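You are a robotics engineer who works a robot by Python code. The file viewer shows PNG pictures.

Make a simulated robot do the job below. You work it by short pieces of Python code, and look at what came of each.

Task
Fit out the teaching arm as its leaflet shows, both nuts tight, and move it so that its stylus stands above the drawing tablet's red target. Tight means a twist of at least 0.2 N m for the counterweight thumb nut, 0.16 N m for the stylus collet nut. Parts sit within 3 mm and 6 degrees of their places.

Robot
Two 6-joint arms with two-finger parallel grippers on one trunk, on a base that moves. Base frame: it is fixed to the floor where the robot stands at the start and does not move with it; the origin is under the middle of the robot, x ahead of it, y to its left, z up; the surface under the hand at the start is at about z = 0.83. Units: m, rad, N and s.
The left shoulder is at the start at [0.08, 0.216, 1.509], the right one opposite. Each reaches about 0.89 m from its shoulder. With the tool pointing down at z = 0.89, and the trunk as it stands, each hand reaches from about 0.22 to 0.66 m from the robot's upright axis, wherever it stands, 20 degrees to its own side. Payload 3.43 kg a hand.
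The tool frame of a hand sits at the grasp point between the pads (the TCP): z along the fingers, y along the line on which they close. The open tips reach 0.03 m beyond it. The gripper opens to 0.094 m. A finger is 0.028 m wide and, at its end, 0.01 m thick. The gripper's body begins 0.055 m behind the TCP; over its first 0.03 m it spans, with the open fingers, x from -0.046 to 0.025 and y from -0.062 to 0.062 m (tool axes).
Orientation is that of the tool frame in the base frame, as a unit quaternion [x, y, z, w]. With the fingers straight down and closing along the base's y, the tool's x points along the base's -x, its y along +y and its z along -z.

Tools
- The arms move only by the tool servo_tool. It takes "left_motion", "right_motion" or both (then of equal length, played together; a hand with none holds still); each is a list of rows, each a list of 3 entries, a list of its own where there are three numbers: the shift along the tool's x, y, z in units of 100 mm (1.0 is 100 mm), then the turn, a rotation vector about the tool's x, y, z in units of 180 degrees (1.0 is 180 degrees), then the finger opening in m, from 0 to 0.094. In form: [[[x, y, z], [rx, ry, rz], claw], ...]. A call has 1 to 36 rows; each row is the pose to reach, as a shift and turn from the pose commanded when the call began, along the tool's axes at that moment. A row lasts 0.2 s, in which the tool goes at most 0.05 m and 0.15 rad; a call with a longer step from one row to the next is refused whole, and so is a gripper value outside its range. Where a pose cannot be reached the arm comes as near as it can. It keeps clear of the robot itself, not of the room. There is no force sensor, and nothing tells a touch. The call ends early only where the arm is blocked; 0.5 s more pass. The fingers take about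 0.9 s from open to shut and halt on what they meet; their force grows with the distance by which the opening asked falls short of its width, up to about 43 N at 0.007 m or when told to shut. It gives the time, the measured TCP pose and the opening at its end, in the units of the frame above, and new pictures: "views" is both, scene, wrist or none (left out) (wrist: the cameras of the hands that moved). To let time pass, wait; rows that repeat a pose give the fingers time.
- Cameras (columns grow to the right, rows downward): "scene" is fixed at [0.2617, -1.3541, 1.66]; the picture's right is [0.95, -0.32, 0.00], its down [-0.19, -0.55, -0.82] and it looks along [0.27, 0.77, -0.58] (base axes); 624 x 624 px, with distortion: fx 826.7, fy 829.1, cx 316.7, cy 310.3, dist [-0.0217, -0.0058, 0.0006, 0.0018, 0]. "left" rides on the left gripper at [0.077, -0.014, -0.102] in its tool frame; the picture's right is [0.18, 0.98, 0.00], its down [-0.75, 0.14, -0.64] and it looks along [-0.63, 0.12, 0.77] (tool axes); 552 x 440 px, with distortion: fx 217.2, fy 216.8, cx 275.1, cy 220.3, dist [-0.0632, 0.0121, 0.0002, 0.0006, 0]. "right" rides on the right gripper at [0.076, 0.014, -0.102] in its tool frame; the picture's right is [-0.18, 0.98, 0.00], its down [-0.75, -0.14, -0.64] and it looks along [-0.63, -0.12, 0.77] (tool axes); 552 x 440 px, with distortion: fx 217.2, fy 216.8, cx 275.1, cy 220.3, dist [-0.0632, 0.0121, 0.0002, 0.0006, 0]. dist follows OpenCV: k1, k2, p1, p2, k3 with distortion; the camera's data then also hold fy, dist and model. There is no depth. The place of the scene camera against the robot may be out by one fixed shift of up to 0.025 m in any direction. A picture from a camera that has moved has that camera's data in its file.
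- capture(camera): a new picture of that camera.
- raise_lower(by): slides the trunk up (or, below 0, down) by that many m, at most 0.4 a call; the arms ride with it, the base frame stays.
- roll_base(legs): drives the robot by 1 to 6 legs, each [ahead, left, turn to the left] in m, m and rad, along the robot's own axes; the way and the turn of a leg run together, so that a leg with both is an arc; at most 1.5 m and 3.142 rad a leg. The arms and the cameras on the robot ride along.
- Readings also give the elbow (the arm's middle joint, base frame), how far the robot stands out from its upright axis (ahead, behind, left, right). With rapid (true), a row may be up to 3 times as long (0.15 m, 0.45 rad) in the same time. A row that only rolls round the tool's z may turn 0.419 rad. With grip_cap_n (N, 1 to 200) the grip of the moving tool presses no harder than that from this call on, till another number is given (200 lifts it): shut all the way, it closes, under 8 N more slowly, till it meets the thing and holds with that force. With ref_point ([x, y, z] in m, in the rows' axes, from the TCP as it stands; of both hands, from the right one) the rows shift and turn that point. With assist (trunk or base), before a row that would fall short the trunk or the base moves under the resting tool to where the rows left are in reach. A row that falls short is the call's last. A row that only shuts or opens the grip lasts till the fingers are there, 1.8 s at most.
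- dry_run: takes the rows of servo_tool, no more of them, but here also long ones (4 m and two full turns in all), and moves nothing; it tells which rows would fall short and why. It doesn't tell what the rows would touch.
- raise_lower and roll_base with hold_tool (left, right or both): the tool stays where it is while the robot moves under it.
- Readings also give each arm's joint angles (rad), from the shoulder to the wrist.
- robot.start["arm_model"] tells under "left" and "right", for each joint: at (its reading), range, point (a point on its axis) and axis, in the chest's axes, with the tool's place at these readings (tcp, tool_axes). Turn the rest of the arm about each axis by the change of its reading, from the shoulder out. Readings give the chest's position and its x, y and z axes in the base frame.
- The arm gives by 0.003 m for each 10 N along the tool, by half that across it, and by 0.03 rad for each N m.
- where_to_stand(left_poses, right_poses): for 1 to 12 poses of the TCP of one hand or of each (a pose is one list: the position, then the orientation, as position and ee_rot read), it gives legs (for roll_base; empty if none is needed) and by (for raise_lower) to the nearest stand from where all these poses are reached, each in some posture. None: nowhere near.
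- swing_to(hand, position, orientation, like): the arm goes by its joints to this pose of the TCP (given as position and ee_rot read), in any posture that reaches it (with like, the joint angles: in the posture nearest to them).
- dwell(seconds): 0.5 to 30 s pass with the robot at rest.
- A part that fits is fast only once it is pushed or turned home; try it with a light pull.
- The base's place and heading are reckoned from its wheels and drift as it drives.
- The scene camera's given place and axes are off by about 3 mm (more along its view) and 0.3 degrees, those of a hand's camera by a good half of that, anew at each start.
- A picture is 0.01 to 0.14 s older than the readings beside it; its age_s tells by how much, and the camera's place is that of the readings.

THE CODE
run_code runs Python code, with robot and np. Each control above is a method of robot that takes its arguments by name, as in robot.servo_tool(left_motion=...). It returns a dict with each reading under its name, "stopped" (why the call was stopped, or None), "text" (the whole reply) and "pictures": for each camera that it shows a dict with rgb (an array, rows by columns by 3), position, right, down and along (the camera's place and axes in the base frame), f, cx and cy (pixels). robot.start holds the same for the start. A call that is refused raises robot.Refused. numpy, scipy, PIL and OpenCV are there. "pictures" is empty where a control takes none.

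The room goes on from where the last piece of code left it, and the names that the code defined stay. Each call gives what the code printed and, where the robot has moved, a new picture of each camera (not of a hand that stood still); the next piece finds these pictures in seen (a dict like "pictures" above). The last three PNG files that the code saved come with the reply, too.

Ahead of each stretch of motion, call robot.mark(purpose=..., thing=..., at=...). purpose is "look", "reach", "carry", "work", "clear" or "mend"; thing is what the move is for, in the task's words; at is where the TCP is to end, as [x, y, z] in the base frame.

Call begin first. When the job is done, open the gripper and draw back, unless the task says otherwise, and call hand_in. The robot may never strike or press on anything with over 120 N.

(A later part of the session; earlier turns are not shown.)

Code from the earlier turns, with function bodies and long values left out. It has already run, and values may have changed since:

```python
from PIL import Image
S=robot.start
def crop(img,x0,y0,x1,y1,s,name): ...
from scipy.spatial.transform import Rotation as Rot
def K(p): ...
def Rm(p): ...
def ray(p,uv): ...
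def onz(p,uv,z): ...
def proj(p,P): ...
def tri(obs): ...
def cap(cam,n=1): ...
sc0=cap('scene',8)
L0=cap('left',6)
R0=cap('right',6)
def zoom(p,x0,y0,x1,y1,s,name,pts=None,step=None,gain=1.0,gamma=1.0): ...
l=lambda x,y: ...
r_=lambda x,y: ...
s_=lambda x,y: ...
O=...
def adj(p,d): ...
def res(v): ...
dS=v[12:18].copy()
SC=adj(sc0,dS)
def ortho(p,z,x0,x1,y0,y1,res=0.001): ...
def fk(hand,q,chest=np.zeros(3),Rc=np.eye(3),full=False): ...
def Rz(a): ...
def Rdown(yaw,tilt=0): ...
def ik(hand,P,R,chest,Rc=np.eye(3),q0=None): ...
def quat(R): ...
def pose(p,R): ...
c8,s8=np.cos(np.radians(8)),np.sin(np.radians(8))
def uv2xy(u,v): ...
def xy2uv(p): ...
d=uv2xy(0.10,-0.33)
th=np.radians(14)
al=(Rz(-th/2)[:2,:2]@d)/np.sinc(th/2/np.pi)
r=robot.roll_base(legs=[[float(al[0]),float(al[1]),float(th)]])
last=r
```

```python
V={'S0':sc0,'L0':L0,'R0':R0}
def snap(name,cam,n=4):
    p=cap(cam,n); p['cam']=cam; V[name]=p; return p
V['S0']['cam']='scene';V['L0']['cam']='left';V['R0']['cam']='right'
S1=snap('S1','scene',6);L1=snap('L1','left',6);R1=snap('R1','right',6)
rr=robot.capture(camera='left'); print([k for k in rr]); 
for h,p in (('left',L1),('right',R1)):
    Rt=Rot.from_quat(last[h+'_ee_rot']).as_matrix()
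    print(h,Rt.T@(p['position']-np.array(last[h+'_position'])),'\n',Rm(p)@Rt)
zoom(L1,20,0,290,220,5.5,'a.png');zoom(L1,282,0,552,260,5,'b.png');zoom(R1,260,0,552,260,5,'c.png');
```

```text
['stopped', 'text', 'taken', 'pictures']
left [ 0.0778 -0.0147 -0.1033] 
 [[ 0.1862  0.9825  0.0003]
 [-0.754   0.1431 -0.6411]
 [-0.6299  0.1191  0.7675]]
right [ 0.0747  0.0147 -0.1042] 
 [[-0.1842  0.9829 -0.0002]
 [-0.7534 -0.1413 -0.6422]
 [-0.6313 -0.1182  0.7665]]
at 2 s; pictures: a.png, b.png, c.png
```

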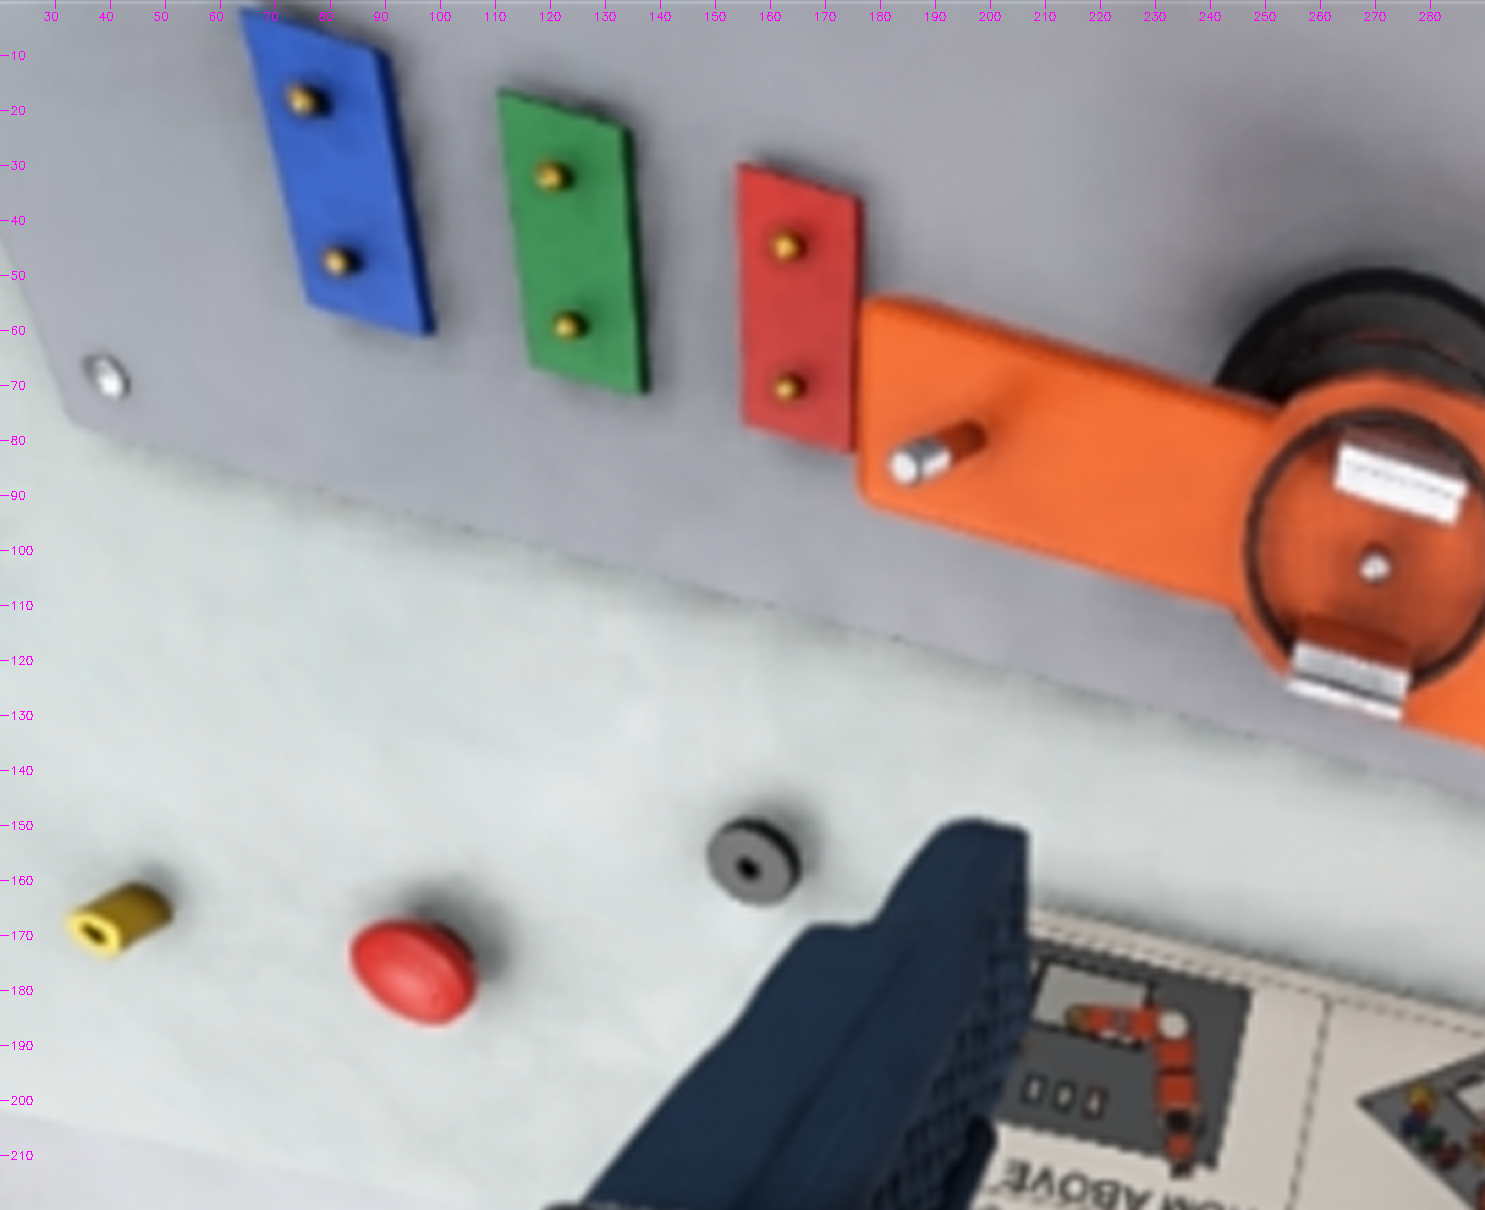

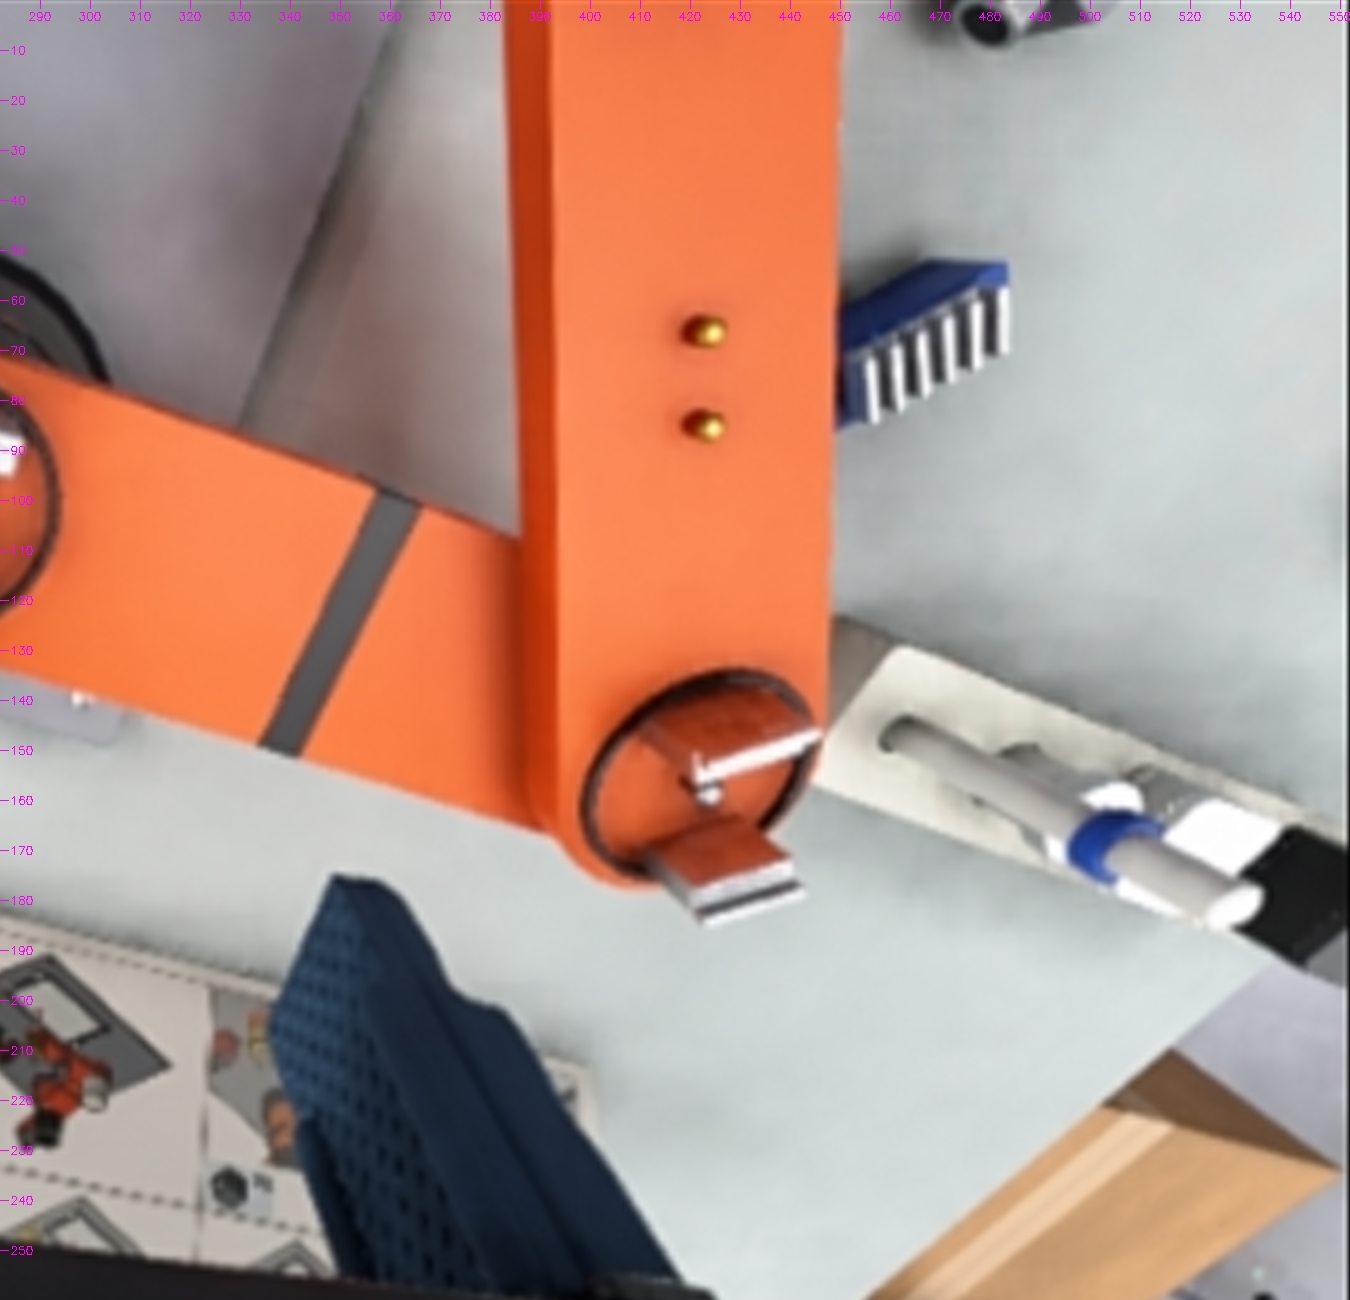

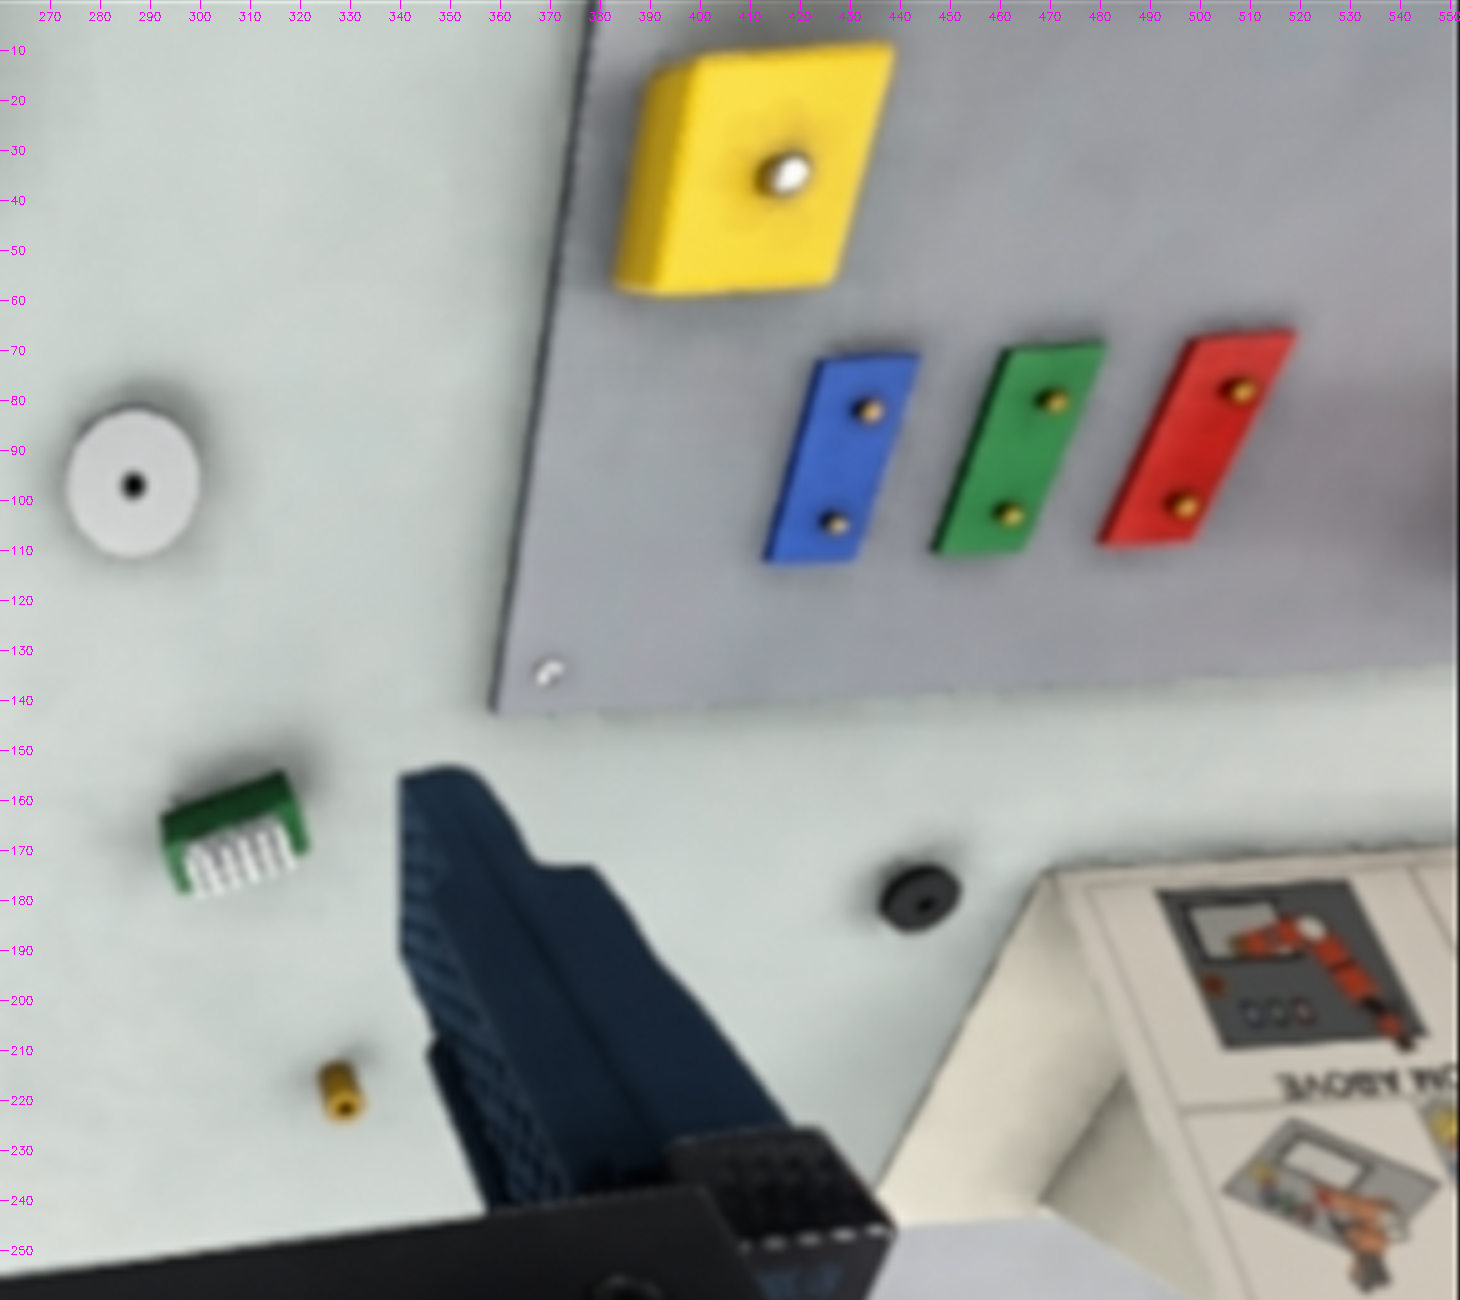

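```python
src=r'''
import numpy as np, cv2
from scipy.spatial.transform import Rotation as Rot
from scipy.ndimage import map_coordinates, gaussian_filter1d, spline_filter
from scipy.optimize import least_squares
def rv(v): return cv2.Rodrigues(np.asarray(v,float))[0]
def mkcam(p,pos,Rc):
    q=dict(p); q['position']=np.array(pos,float); q['right'],q['down'],q['along']=Rc[0],Rc[1],Rc[2]; q['R']=Rc; return q
def cproj(c,P):
    R=c['R'] if 'R' in c else Rm(c)
    Q=(P-c['position'])@R.T
    x=Q[:,0]/Q[:,2]; y=Q[:,1]/Q[:,2]; r2=x*x+y*y
    k1,k2,p1,p2,k3=c['dist']; f=1+k1*r2+k2*r2**2
    uv=np.c_[(x*f+2*p1*x*y+p2*(r2+2*x*x))*c['f']+c['cx'],(y*f+p1*(r2+2*y*y)+2*p2*x*y)*c['fy']+c['cy']]
    uv[(Q[:,2]<0.01)|(r2>5)]=-1e4
    return uv
# solids: dict(k='cyl'|'box', o=origin, R=axes, z0,z1, r | hl,hw, use=edges to fit)
def Cyl(x,y,z0,z1,r,use='',R=None,o=None): return dict(k='cyl',o=np.array([x,y,0.]) if o is None else o,R=np.eye(3) if R is None else R,z0=z0,z1=z1,r=r,use=use)
def Box(x,y,yaw,z0,z1,hl,hw,use='',R=None,o=None):
    c,s=np.cos(yaw),np.sin(yaw)
    return dict(k='box',o=np.array([x,y,0.]) if o is None else o,R=np.array([[c,-s,0],[s,c,0],[0,0,1.]]) if R is None else R,z0=z0,z1=z1,hl=hl,hw=hw,use=use)
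def curves(s,cpos,use=None):
    use=s['use'] if use is None else use; out=[]
    if s['k']=='cyl':
        r=s['r']; n=s.get('n',36); a=np.arange(n)*2*np.pi/n
        for ch,z in (('t',s['z1']),('b',s['z0'])):
            if ch in use: out.append((np.c_[r*np.cos(a),r*np.sin(a),np.full(n,z)],np.c_[-np.sin(a),np.cos(a),0*a]))
        if 's' in use:
            c=s['R'].T@(cpos-s['o']); d=np.hypot(c[0],c[1]); a0=np.arctan2(c[1],c[0]); da=np.arccos(min(r/max(d,1e-6),1))
            z=s['z0']+(s['z1']-s['z0'])*np.linspace(0.12,0.88,s.get('m',8))
            for sg in(-1,1): out.append((np.c_[0*z+r*np.cos(a0+sg*da),0*z+r*np.sin(a0+sg*da),z],np.tile([0,0,1.],(len(z),1))))
    else:
        C=np.array([[1,1],[-1,1],[-1,-1],[1,-1.]])*[s['hl'],s['hw']]; t=np.linspace(0.14,0.86,s.get('m',10))[:,None]
        for ch,z in (('t',s['z1']),('b',s['z0'])):
            if ch in use:
                for i in s.get('sides',range(4)):
                    a,b=np.r_[C[i],z],np.r_[C[(i+1)%4],z]; out.append((a+(b-a)*t,np.tile((b-a)/np.linalg.norm(b-a),(len(t),1))))
        if 's' in use:
            t=np.linspace(0.2,0.8,5)[:,None]
            for i in range(4):
                a,b=np.r_[C[i],s['z0']],np.r_[C[i],s['z1']]; out.append((a+(b-a)*t,np.tile([0,0,1.],(len(t),1))))
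    if not out: return np.zeros((0,3)),np.zeros((0,3))
    return np.vstack([a for a,b in out])@s['R'].T+s['o'],np.vstack([b for a,b in out])@s['R'].T
def hits(s,cpos,P,grow):
    o=s['R'].T@(cpos-s['o']); d=(P-cpos)@s['R']; d=np.where(np.abs(d)<1e-12,1e-12,d)
    lo=np.zeros(len(P)); hi=np.ones(len(P))
    def slab(i,a,b):
        t1=(a-o[i])/d[:,i]; t2=(b-o[i])/d[:,i]; return np.minimum(t1,t2),np.maximum(t1,t2)
    gz=min(grow,0)
    if s['z1']-s['z0']+2*gz<=0: return np.zeros(len(P),bool)
    sl=[slab(2,s['z0']-gz,s['z1']+gz)]
    if s['k']=='box': sl+=[slab(0,-s['hl']-grow,s['hl']+grow),slab(1,-s['hw']-grow,s['hw']+grow)]
    else:
        A=d[:,0]**2+d[:,1]**2;B=o[0]*d[:,0]+o[1]*d[:,1];C=o[0]**2+o[1]**2-(s['r']+grow)**2; D=B*B-A*C; q=np.sqrt(np.maximum(D,0))
        sl.append((np.where(D>0,(-B-q)/A,9),np.where(D>0,(-B+q)/A,-9)))
    for a,b in sl: lo=np.maximum(lo,a);hi=np.minimum(hi,b)
    return hi>lo
def visible(solids,cpos,P,own=None):
    v=np.ones(len(P),bool)
    for n,s in solids.items():
        v&=~hits(s,cpos,P,-0.0001)
        if n!=own and s.get('halo',0):
            Q=cpos+(P-cpos)*(1-0.006/np.linalg.norm(P-cpos,axis=1))[:,None]; v&=~hits(s,cpos,Q,s['halo'])
    return v
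def findedge(p,uv,nrm,w):
    if 'sp' not in p: p['sp']=[spline_filter(p['rgb'][...,c].astype(np.float32),3,output=np.float32) for c in range(3)]
    ts=np.arange(-w-2,w+2.01,0.2); tg=np.c_[-nrm[:,1],nrm[:,0]]; pr=0
    for k in(-0.6,0,0.6):
        xy=uv[:,None,:]+ts[None,:,None]*nrm[:,None,:]+k*tg[:,None,:]
        pr=pr+np.stack([map_coordinates(sp,[xy[...,1],xy[...,0]],order=3,prefilter=False,mode='nearest') for sp in p['sp']],-1)/3
    g=np.linalg.norm(gaussian_filter1d(pr,2.0,axis=1,order=1),axis=-1)/0.2
    pk=np.zeros_like(g,bool); pk[:,1:-1]=(g[:,1:-1]>=g[:,:-2])&(g[:,1:-1]>g[:,2:])
    sc=g*pk*(np.abs(ts)<=w)*np.exp(-0.5*(ts/(0.7*w))**2)
    i=np.clip(sc.argmax(1),1,len(ts)-2); j=np.arange(len(uv))
    a,b,c=g[j,i-1],g[j,i],g[j,i+1]; off=ts[i]+0.2*0.5*(a-c)/np.minimum(a-2*b+c,-1e-9)
    return off,np.where(sc.max(1)>0,b,0)
def efit(model,P,sig,camf,views,ws=(3,2,1.5,1.2),pts=None,extra=None,gmin=7,verbose=True,s_px=0.45):
    """model(P,view)->solids; camf(P,view)->camera; sig: free parameters and their prior sigmas"""
    P={k:(np.array(v,float) if np.ndim(v) else float(v)) for k,v in P.items()}
    keys=list(sig); sz=[np.size(P[k]) for k in keys]
    x0=np.concatenate([np.ravel(P[k]) for k in keys]); sg=np.concatenate([np.broadcast_to(sig[k],(n,)) for k,n in zip(keys,sz)])
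    def unpack(y):
        x=x0+y*sg; Q=dict(P); i=0
        for k,n in zip(keys,sz): Q[k]=x[i:i+n] if np.ndim(P[k]) else x[i]; i+=n
        return Q
    y=np.zeros(len(x0))
    for w in ws:
        Q=unpack(y); obs={}
        for vn in views:
            c=camf(Q,vn); sol=model(Q,vn); o=[]; H,W=V[vn]['rgb'].shape[:2]
            if w>0:
              for n,s in sol.items():
                if not s['use']: continue
                X,T=curves(s,c['position']); uv=cproj(c,X); t=cproj(c,X+1e-4*T)-uv; ln=np.linalg.norm(t,axis=1)
                ok=(uv[:,0]>3)&(uv[:,0]<W-4)&(uv[:,1]>3)&(uv[:,1]<H-4)&(ln>1e-6)
                ok&=visible(sol,c['position'],X,n)
                if V[vn].get('mask') is not None: ok&=~V[vn]['mask'][np.clip(uv[:,1].round().astype(int),0,H-1),np.clip(uv[:,0].round().astype(int),0,W-1)]
                if 'keep' in s: ok&=s['keep'](X,uv,c)
                idx=np.where(ok)[0]
                if not len(idx): continue
                t=t[idx]/ln[idx,None]; nr=np.c_[t[:,1],-t[:,0]]
                off,g=findedge(V[vn],uv[idx],nr,w); k=g>s.get('gmin',gmin)
                if k.any(): o.append((n,idx[k],(uv[idx]+off[:,None]*nr)[k],nr[k],s.get('w',1.)*np.minimum(1,g[k]/20)))
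            obs[vn]=o
        def vres(Q,vn):
            c=camf(Q,vn); sol=model(Q,vn); out=[np.zeros(0)]
            for n,idx,e,nr,wt in obs[vn]:
                X,_=curves(sol[n],c['position']); out.append(((cproj(c,X[idx])-e)*nr).sum(1)*wt/s_px)
            if pts:
                for (v2,f,uv,sp) in pts:
                    if v2==vn: out.append((cproj(c,np.array([f(Q)],float))[0]-uv)/sp)
            return np.concatenate(out)
        owner=np.concatenate([[k]*n for k,n in zip(keys,sz)])
        for it in range(3):
            Q=unpack(y); r0={vn:vres(Q,vn) for vn in views}; e0=np.ravel(extra(Q)) if extra else np.zeros(0)
            r=np.concatenate([r0[vn] for vn in views]); J=np.zeros((len(r)+len(e0),len(y)))
            for j in range(len(y)):
                h=2e-6/sg[j]; y2=y.copy(); y2[j]+=h; Q2=unpack(y2); k=owner[j]; only=k.split(':')[1] if ':' in k else None
                J[:,j]=np.concatenate([(vres(Q2,vn)-r0[vn]) if only in(None,vn) else 0*r0[vn] for vn in views]+[np.ravel(extra(Q2))-e0 if extra else np.zeros(0)])/h
            wt=np.r_[1/(1+(r/(1.5*max(1,w) if w>0 else 30))**2),np.ones(len(e0))]; ra=np.r_[r,e0]
            A=J.T@(J*wt[:,None])+np.eye(len(y)); dy=-np.linalg.solve(A,J.T@(wt*ra)+y); y=y+dy
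            if np.abs(dy*sg).max()<2e-5: break
    Q=unpack(y); sd=np.sqrt(np.diag(np.linalg.inv(A)))*sg
    if verbose:
        print({vn:(len(r0[vn]),round(float(np.median(np.abs(r0[vn]))*s_px),2)) for vn in views if len(r0[vn])})
        i=0
        for k,n in zip(keys,sz):
            print(' ',k,np.round(Q[k],4),'+-',np.round(sd[i:i+n]*1000,2)); i+=n
    efit.obs=obs
    return Q
def overlay(model,P,camf,vn,box,s,name=None,alluse=False,gamma=1.0,hidden=False):
    c=camf(P,vn); sol=model(P,vn); pts=[]
    for n,so in sol.items():
        so=dict(so,n=72,m=20)
        X,_=curves(so,c['position'],'tbs' if alluse else None)
        if len(X): pts.append(cproj(c,X if hidden else X[visible(sol,c['position'],X,n)]))
    return zoom(V[vn],*box,s,name,pts=np.vstack(pts),gamma=gamma)
def side(ims,name):
    H=max(i.shape[0] for i in ims); Image.fromarray(np.hstack([np.pad(i,((0,H-i.shape[0]),(0,4),(0,0))) for i in ims])).save(name)
'''
exec(src)
# hand-eye nominal: mean of the readings so far
HE0={}
for h,ps,rs in (('left',(L0,L1),(S,last)),('right',(R0,R1),(S,last))):
    Rs=[Rm(p)@Rot.from_quat(r[h+'_ee_rot']).as_matrix() for p,r in zip(ps,rs)]
    HE0[h]=[np.array([0.077,-0.014,-0.102] if h=='left' else [0.076,0.014,-0.102]),Rot.from_matrix(Rs).mean().as_matrix()]
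def gmask(h,width,grow=0.002):
    c=mkcam(V['L0'],HE0[h][0],HE0[h][1]); m=np.zeros((440,552),np.uint8)
    for sg in(-1,1):
        for z0,z1,th,hx in((0.0,0.03,0.010,0.014),(-0.06,0.008,0.018,0.014)):
            C=np.array([[x,sg*y,z] for x in(-hx-grow,hx+grow) for y in(width/2-grow/2,width/2+th+grow) for z in(z0,z1+grow)])
            cv2.fillConvexPoly(m,cv2.convexHull(cproj(c,C).round().astype(np.int32)),1)
    poly=[[85,262],[100,228],[140,224],[425,252],[440,270],[552,440],[0,440]] if h=='left' else [[110,275],[122,260],[390,220],[440,222],[445,290],[530,440],[25,440]]
    cv2.fillPoly(m,[np.array(poly,np.int32)],1)
    return m>0
ims=[]
for vn,h in(('L1','left'),('R1','right')):
    m=gmask(h,0.094); im=V[vn]['rgb'].copy(); im[m]=(im[m]*0.7+[76,0,0]).astype(np.uint8); ims.append(zoom(im,60,120,490,330,3,None))
Image.fromarray(np.vstack(ims)).save('a.png')
for vn in('L0','L1'): V[vn]['mask']=gmask('left',0.094)
for vn in('R0','R1'): V[vn]['mask']=gmask('right',0.094)
```

```text
at 2 s; pictures: a.png
```

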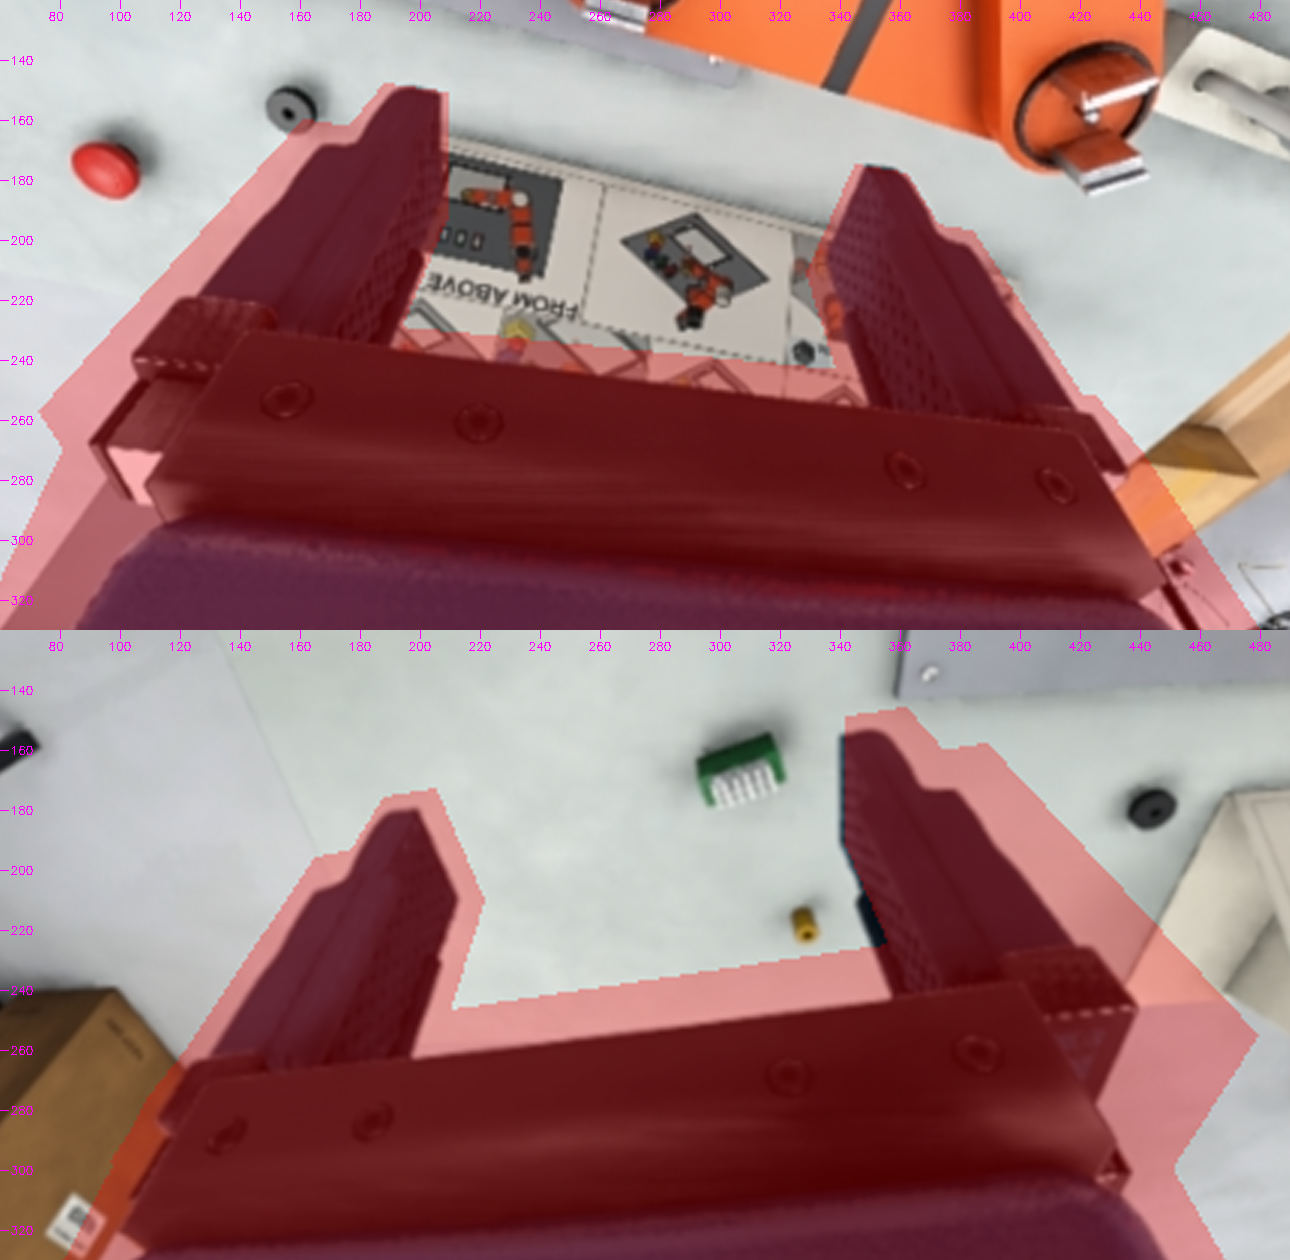

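```python
zoom(L1,140,135,440,300,5,'a.png',gamma=0.55);zoom(R1,110,135,410,305,5,'b.png',gamma=0.55);
```

```text
at 2 s; pictures: a.png, b.png
```

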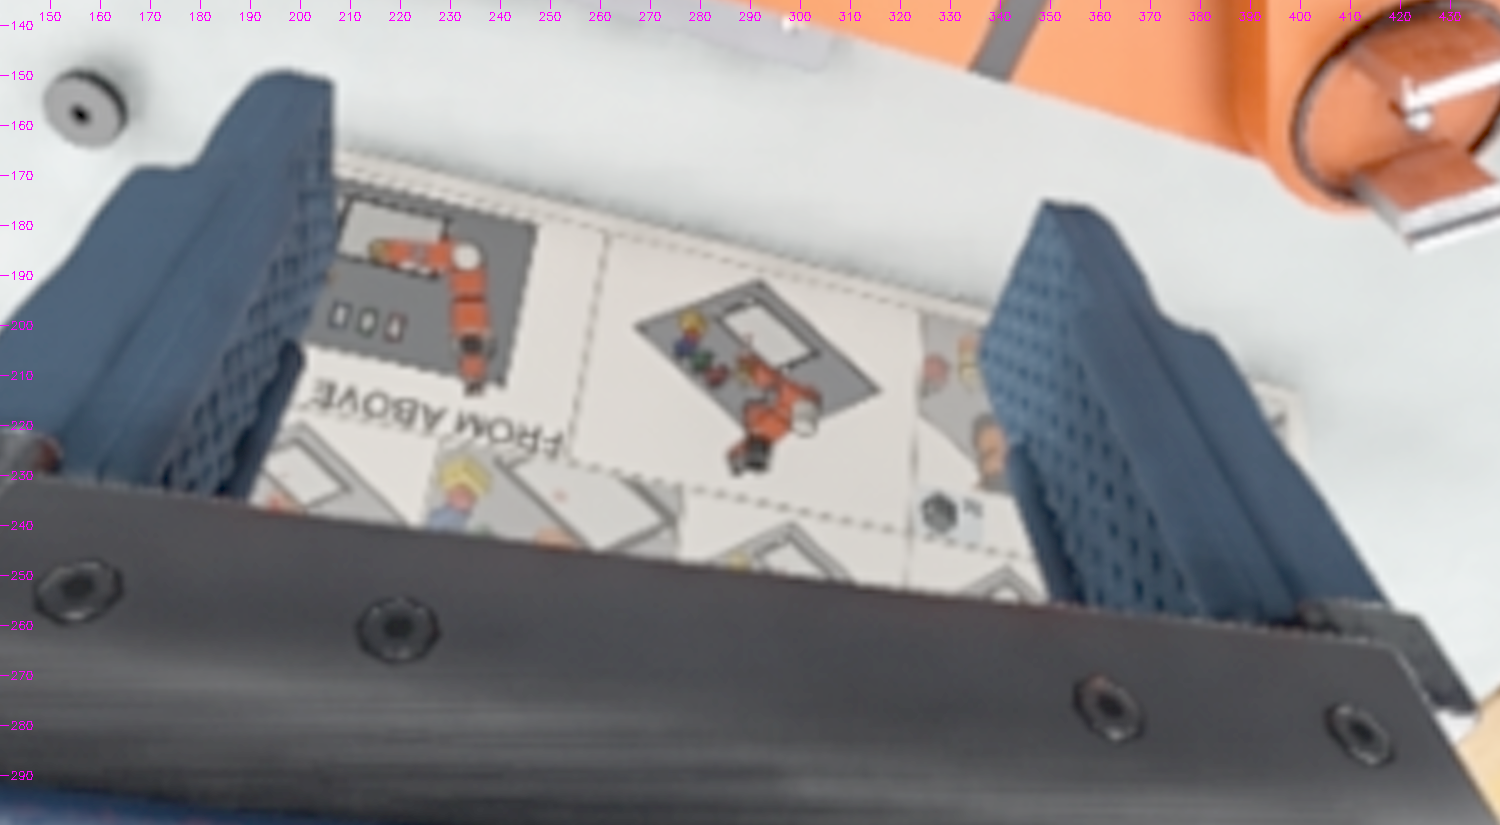

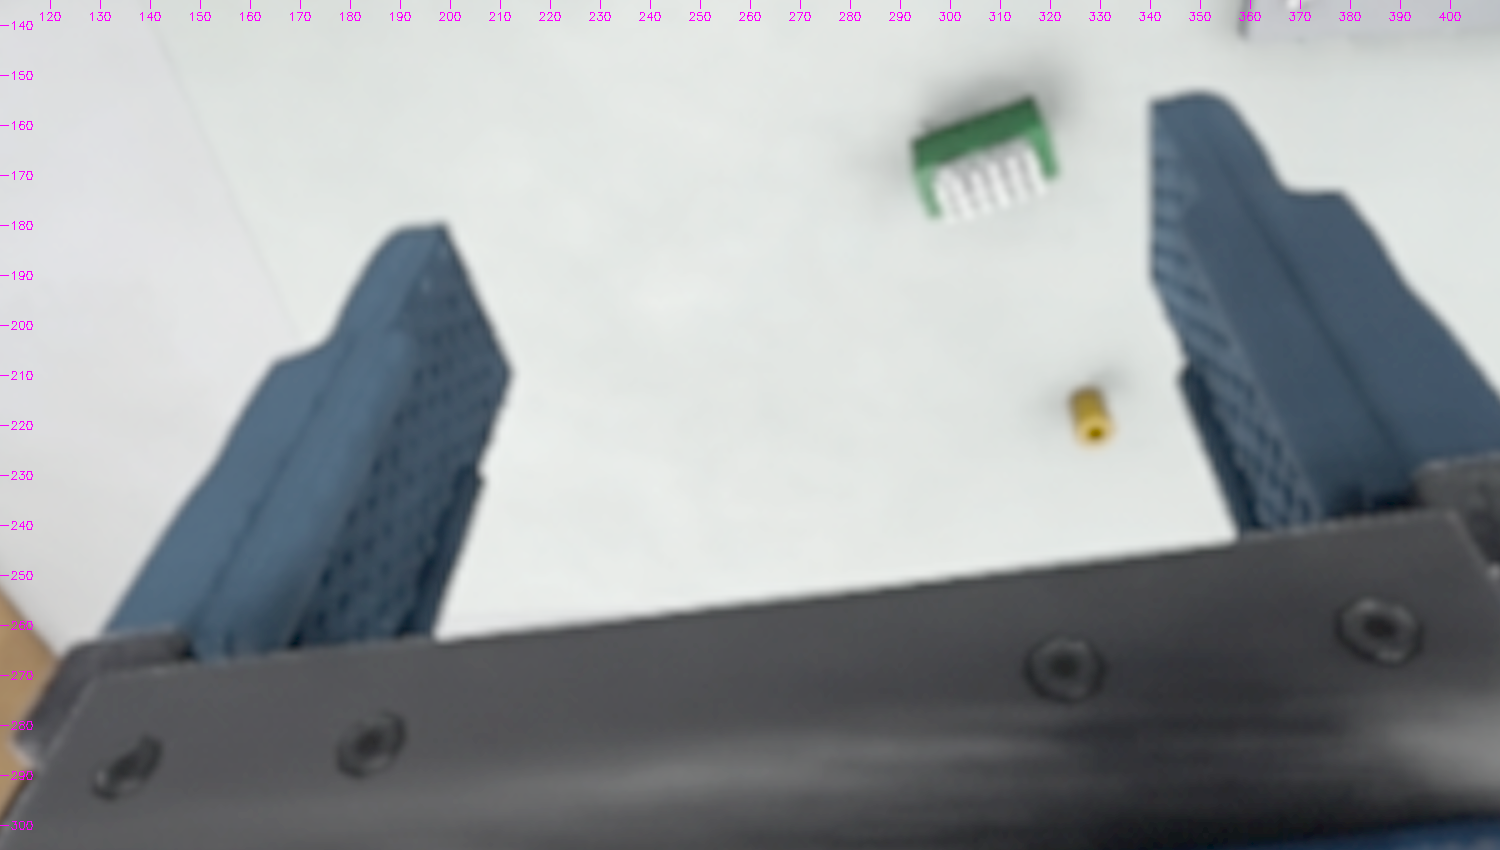

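```python
f_=lambda x0,y0,s:(lambda x,y:np.array([x0+x/s,y0+y/s]))
gl=f_(140,135,5); gr=f_(110,135,5)
GF={'left':dict(s1=gl(78,591),s2=gl(398,629),s3=gl(1109,709),s4=gl(1360,734),nm=gl(333,81),np_=gl(1045,201),fp=gl(979,355),cp=gl(1393,645)),
'right':dict(s1=gr(127,768),s2=gr(371,744),s3=gr(1064,668),s4=gr(1379,630),nm=gr(445,223),fm=gr(513,373),np_=gr(1151,101),fp=gr(1151,276),cm=gr(97,679),cp=gr(1452,511))}
def he(P,h):
    d=P['he_'+h]; return HE0[h][0]+d[:3],HE0[h][1]@rv(d[3:]).T
def gripres(P):
    xs,zs,y1,y2,hx,xc,yc,zc,zt_=P['grip']; w=0.047
    G=dict(s1=[xs,-y2,zs],s2=[xs,-y1,zs],s3=[xs,y1,zs],s4=[xs,y2,zs],nm=[hx,-w,zt_],fm=[-hx,-w,zt_],np_=[hx,w,zt_],fp=[-hx,w,zt_],cm=[xc,-yc,zc],cp=[xc,yc,zc]); out=[]
    for h in GF:
        c=mkcam(V['L0'],*he(P,h))
        for k,uv in GF[h].items(): out+=list((cproj(c,np.array([G[k]]))[0]-uv)/(0.3 if k[0]=='s' else 0.5 if k[0]!='c' else 0.8))
    return np.array(out)
V['L0']['tcp']=(np.array([0.527,0.032,1.0645]),Rdown(0)); V['R0']['tcp']=(np.array([0.4672,-0.4342,1.0645]),Rdown(0))
V['L1']['tcp']=(np.array(last['left_position']),Rdown(13.65)); V['R1']['tcp']=(np.array(last['right_position']),Rdown(13.65))
def tcpof(P,vn):
    p,R=V[vn]['tcp']; d=P.get('d:'+vn,np.zeros(6)); p=p+d[:3]; R=rv(d[3:])@R
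    if vn in('L0','R0'):
        o=P['odo']; Q=rv([0,0,o[2]]); p=Q@p+[o[0],o[1],0]; R=Q@R
    return p,R
def camf(P,vn):
    v=V[vn]
    if v['cam']=='scene':
        d=P['sc']; return mkcam(v,np.array([0.2617,-1.3541,1.66])+d[:3],RS0@rv(d[3:]).T)
    p,R=tcpof(P,vn); t,Rc=he(P,v['cam'])
    return mkcam(v,p+R@t,Rc@R.T)
RS0=Rm(sc0)
a=f_(20,0,5.5); b=f_(282,0,5); c=f_(260,0,5)
OB={n:{dict(L='L0',R='R0',S='S0')[k]:uv for k,uv in o.items()} for n,o in O.items()}
def add(n,vn,uv): OB.setdefault(n,{})[vn]=np.array(uv,float)
for n,uv in dict(b1=a(302,101),b2=a(336,262),g1=a(549,177),g2=a(566,327),r1=a(786,246),r2=a(786,388),stud=a(905,467),shaft1=a(1375,568),tnut=a(748,868),coupB=a(94,932),scr2=a(107,377),cp1=b(712,332),cp2=b(711,428),shaft2=b(710,795)).items(): add(n,'L1',uv)
for n,uv in dict(ypin=c(791,173),b1=c(873,411),b2=c(838,524),g1=c(1057,402),g2=c(1012,516),r1=c(1243,391),r2=c(1187,507),disc=c(134,485),tnut=c(926,904),coupB=c(345,1108),scr2=c(549,672)).items(): add(n,'R1',uv)
for n,uv in dict(cp1=l(933,628),cp2=l(992,690),shaft2=l(1226,947)).items(): add(n,'L0',uv)
add('coupB','S0',(508.2,351.4)); add('r2','S0',s_(972,505))
P=dict(he_left=np.zeros(6),he_right=np.zeros(6),odo=np.zeros(3),sc=dS.copy(),grip=np.array([0.025,-0.06,0.02,0.04,0.013,0.024,0.05,-0.055,0.03]))
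for vn in('L0','R0','L1','R1'): P['d:'+vn]=np.zeros(6)
for n in OB: P['X'+n]=tri([(camf(P,vn),uv) for vn,uv in OB[n].items()])[0]
hs=[0.002]*3+[0.003]*3; ds=[0.0007]*3+[0.0015,0.0015,0.002]
sig=dict(he_left=hs,he_right=hs,odo=[0.02,0.02,0.02],sc=[0.02]*3+[0.01]*3,grip=[0.003,0.01,0.02,0.02,0.002,0.003,0.02,0.002,0.0004])
for vn in('L0','R0','L1','R1'): sig['d:'+vn]=ds
for n in OB: sig['X'+n]=0.05
pts=[(vn,(lambda Q,n=n:Q['X'+n]),uv,0.4) for n in OB for vn,uv in OB[n].items()]
def ex(Q):
    z1=np.array([Q['X'+n][2] for n in('w1','w2','w3','w4','tgt')]); z2=np.array([Q['X'+n][2] for n in('r1','r2','g1','g2','b1','b2')])
    return np.r_[gripres(Q),(z1-z1.mean())/1e-4,(z2-z2.mean())/1e-4]
P1=efit(lambda Q,vn:{},P,sig,camf,['S0','L0','R0','L1','R1'],ws=(0,0),pts=pts,extra=ex)
print(gripres(P1).round(1))
```

```text
{'S0': (42, 0.09), 'L0': (26, 0.08), 'R0': (28, 0.1), 'L1': (28, 0.06), 'R1': (22, 0.11)}
  he_left [-0.0044 -0.0004  0.0014 -0.0011 -0.0001  0.0055] +- [0.34 0.24 0.52 1.33 2.12 1.52]
  he_right [-0.0012  0.0029  0.0021 -0.001   0.0011 -0.0013] +- [0.34 0.28 0.51 1.37 2.07 1.47]
  odo [-0.0009  0.0037 -0.0003] +- [1.11 1.61 2.17]
  sc [ 0.0115 -0.0113 -0.0163 -0.001   0.0041 -0.004 ] +- [3.71 3.09 4.36 2.79 3.06 2.24]
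  grip [ 0.0237 -0.0621  0.021   0.0384  0.013   0.0231  0.046  -0.0536  0.0298] +- [0.57 0.59 0.24 0.43 0.16 0.7  0.64 0.73 0.38]
  d:L0 [-0.0002  0.0002 -0.0001  0.0005  0.     -0.0001] +- [0.62 0.65 0.59 1.26 1.39 1.62]
  d:R0 [ 0.0002 -0.0002 -0.0002  0.0002  0.0002 -0.0008] +- [0.62 0.65 0.58 1.39 1.41 1.61]
  d:L1 [-0.0001 -0.0002  0.0001 -0.0007  0.     -0.0007] +- [0.62 0.64 0.58 1.32 1.39 1.65]
  d:R1 [0.0001 0.0002 0.0002 0.0001 0.0002 0.0006] +- [0.62 0.64 0.59 1.35 1.43 1.61]
  Xcoup [ 0.4758 -0.075   0.8381] +- [0.93 1.07 1.32]
  Xw1 [ 0.5134 -0.2881  0.8354] +- [0.8  0.88 1.18]
  Xw2 [ 0.4041 -0.3032  0.8354] +- [0.92 1.07 1.19]
  Xw3 [ 0.4277 -0.4728  0.8354] +- [0.96 0.94 1.19]
  Xw4 [ 0.5367 -0.4575  0.8354] +- [0.92 0.88 1.19]
  Xtgt [ 0.5058 -0.39    0.8354] +- [0.89 0.91 1.19]
  Xg1 [ 0.635  -0.3582  0.8374] +- [0.79 0.72 1.17]
  Xg2 [ 0.6629 -0.3543  0.8375] +- [0.81 0.72 1.17]
  Xr1 [ 0.6282 -0.3084  0.8374] +- [0.79 0.75 1.17]
  Xb1 [ 0.6418 -0.4074  0.8375] +- [0.8  0.73 1.17]
  Xb2 [ 0.6696 -0.4036  0.8374] +- [0.82 0.72 1.18]
  Xypin [ 0.5973 -0.4643  0.8619] +- [0.76 0.79 1.3 ]
  Xdisc [ 0.6764 -0.6014  0.8269] +- [0.93 0.87 1.45]
  Xshaft1 [ 0.6231 -0.1677  0.9163] +- [0.77 0.8  1.12]
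  Xstud [ 0.6338 -0.2454  0.9445] +- [0.72 0.73 1.04]
  Xring [ 0.4862 -0.104   0.9393] +- [0.85 1.04 1.19]
  Xtnut [ 0.7892 -0.3042  0.8293] +- [1.05 0.82 1.4 ]
  Xscr1 [ 0.403  -0.5108  0.8271] +- [1.03 0.98 1.45]
  Xscr2 [ 0.7201 -0.4677  0.8261] +- [0.94 0.75 1.36]
  Xr2 [ 0.6559 -0.3047  0.8375] +- [0.83 0.78 1.18]
  XcoupB [ 0.8904 -0.4986  0.8367] +- [1.38 0.9  1.57]
  Xcp1 [ 0.5334 -0.0561  0.9359] +- [0.8  0.97 1.18]
  Xcp2 [ 0.5446 -0.0444  0.9357] +- [0.81 1.   1.2 ]
  Xshaft2 [0.5985 0.011  0.9382] +- [0.91 1.15 1.26]
[ 0.2 -0.8 -0.   0.4 -0.2  0.1  0.1  0.3 -0.  -0.1 -0.1  0.2 -0.7  0.1  0.   0.3  0.  -0.  -0.1  0.2  0.1  0.2 -0.  -0.3  0.3 -0.   0.5  0.1 -0.2  0.1 -0.2
 -0.3 -0.2 -0.1 -0.2 -0.1]
at 2 s; pictures: none, as the robot has not moved
```

```python
P=P1
C=lambda vn:camf(P,vn)
def T(**kw):
    X,e=tri([(C(vn),np.array(uv,float)) for vn,uv in kw.items()]); return X,np.abs(e).max()
def Z(vn,uv,z): return onz(C(vn),np.array(uv,float),z)
print('red socket',T(L1=a(739,163),R1=c(1192,340),S0=s_(893,564)),T(L1=a(857,200),R1=c(1298,331),S0=s_(863,531)),T(L1=a(743,423),R1=c(1107,547),S0=s_(1016,524)))
print('ybox',T(R1=c(696,57),S0=s_(946,818)),T(R1=c(895,42),S0=s_(884,752)),T(R1=c(833,283),S0=s_(994,712)),T(R1=c(650,296),S0=s_(1056,780)), 'bottom',T(R1=c(613,290),S0=s_(1055,838)))
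print('plate corner',T(R1=c(497,714),S0=s_(1361,772)),Z('S0',s_(412,1100),0.8255),Z('S0',s_(46,450),0.8255))
side([zoom(S1,435,300,525,420,9,None),zoom(R1,285,145,335,195,12,None)],'a.png')
side([zoom(L1,75,155,120,195,12,None),zoom(L0,40,220,85,255,12,None)],'b.png')
zoom(S1,170,135,280,215,10,'c.png');
```

```text
red socket (array([ 0.6185, -0.323 ,  0.8306]), np.float64(1.2)) (array([ 0.6148, -0.2976,  0.8307]), np.float64(0.3)) (array([ 0.669 , -0.3158,  0.8324]), np.float64(0.4))
ybox (array([ 0.5798, -0.4909,  0.8563]), np.float64(0.2)) (array([ 0.5732, -0.4467,  0.8516]), np.float64(0.4)) (array([ 0.6155, -0.4397,  0.8518]), np.float64(0.2)) (array([ 0.6215, -0.4843,  0.8551]), np.float64(0.5)) bottom (array([ 0.6217, -0.4831,  0.8292]), np.float64(0.2))
plate corner (array([ 0.7352, -0.4795,  0.8237]), np.float64(0.1)) [ 0.3914 -0.5285  0.8255] [ 0.3354 -0.1349  0.8255]
at 2 s; pictures: a.png, b.png, c.png
```

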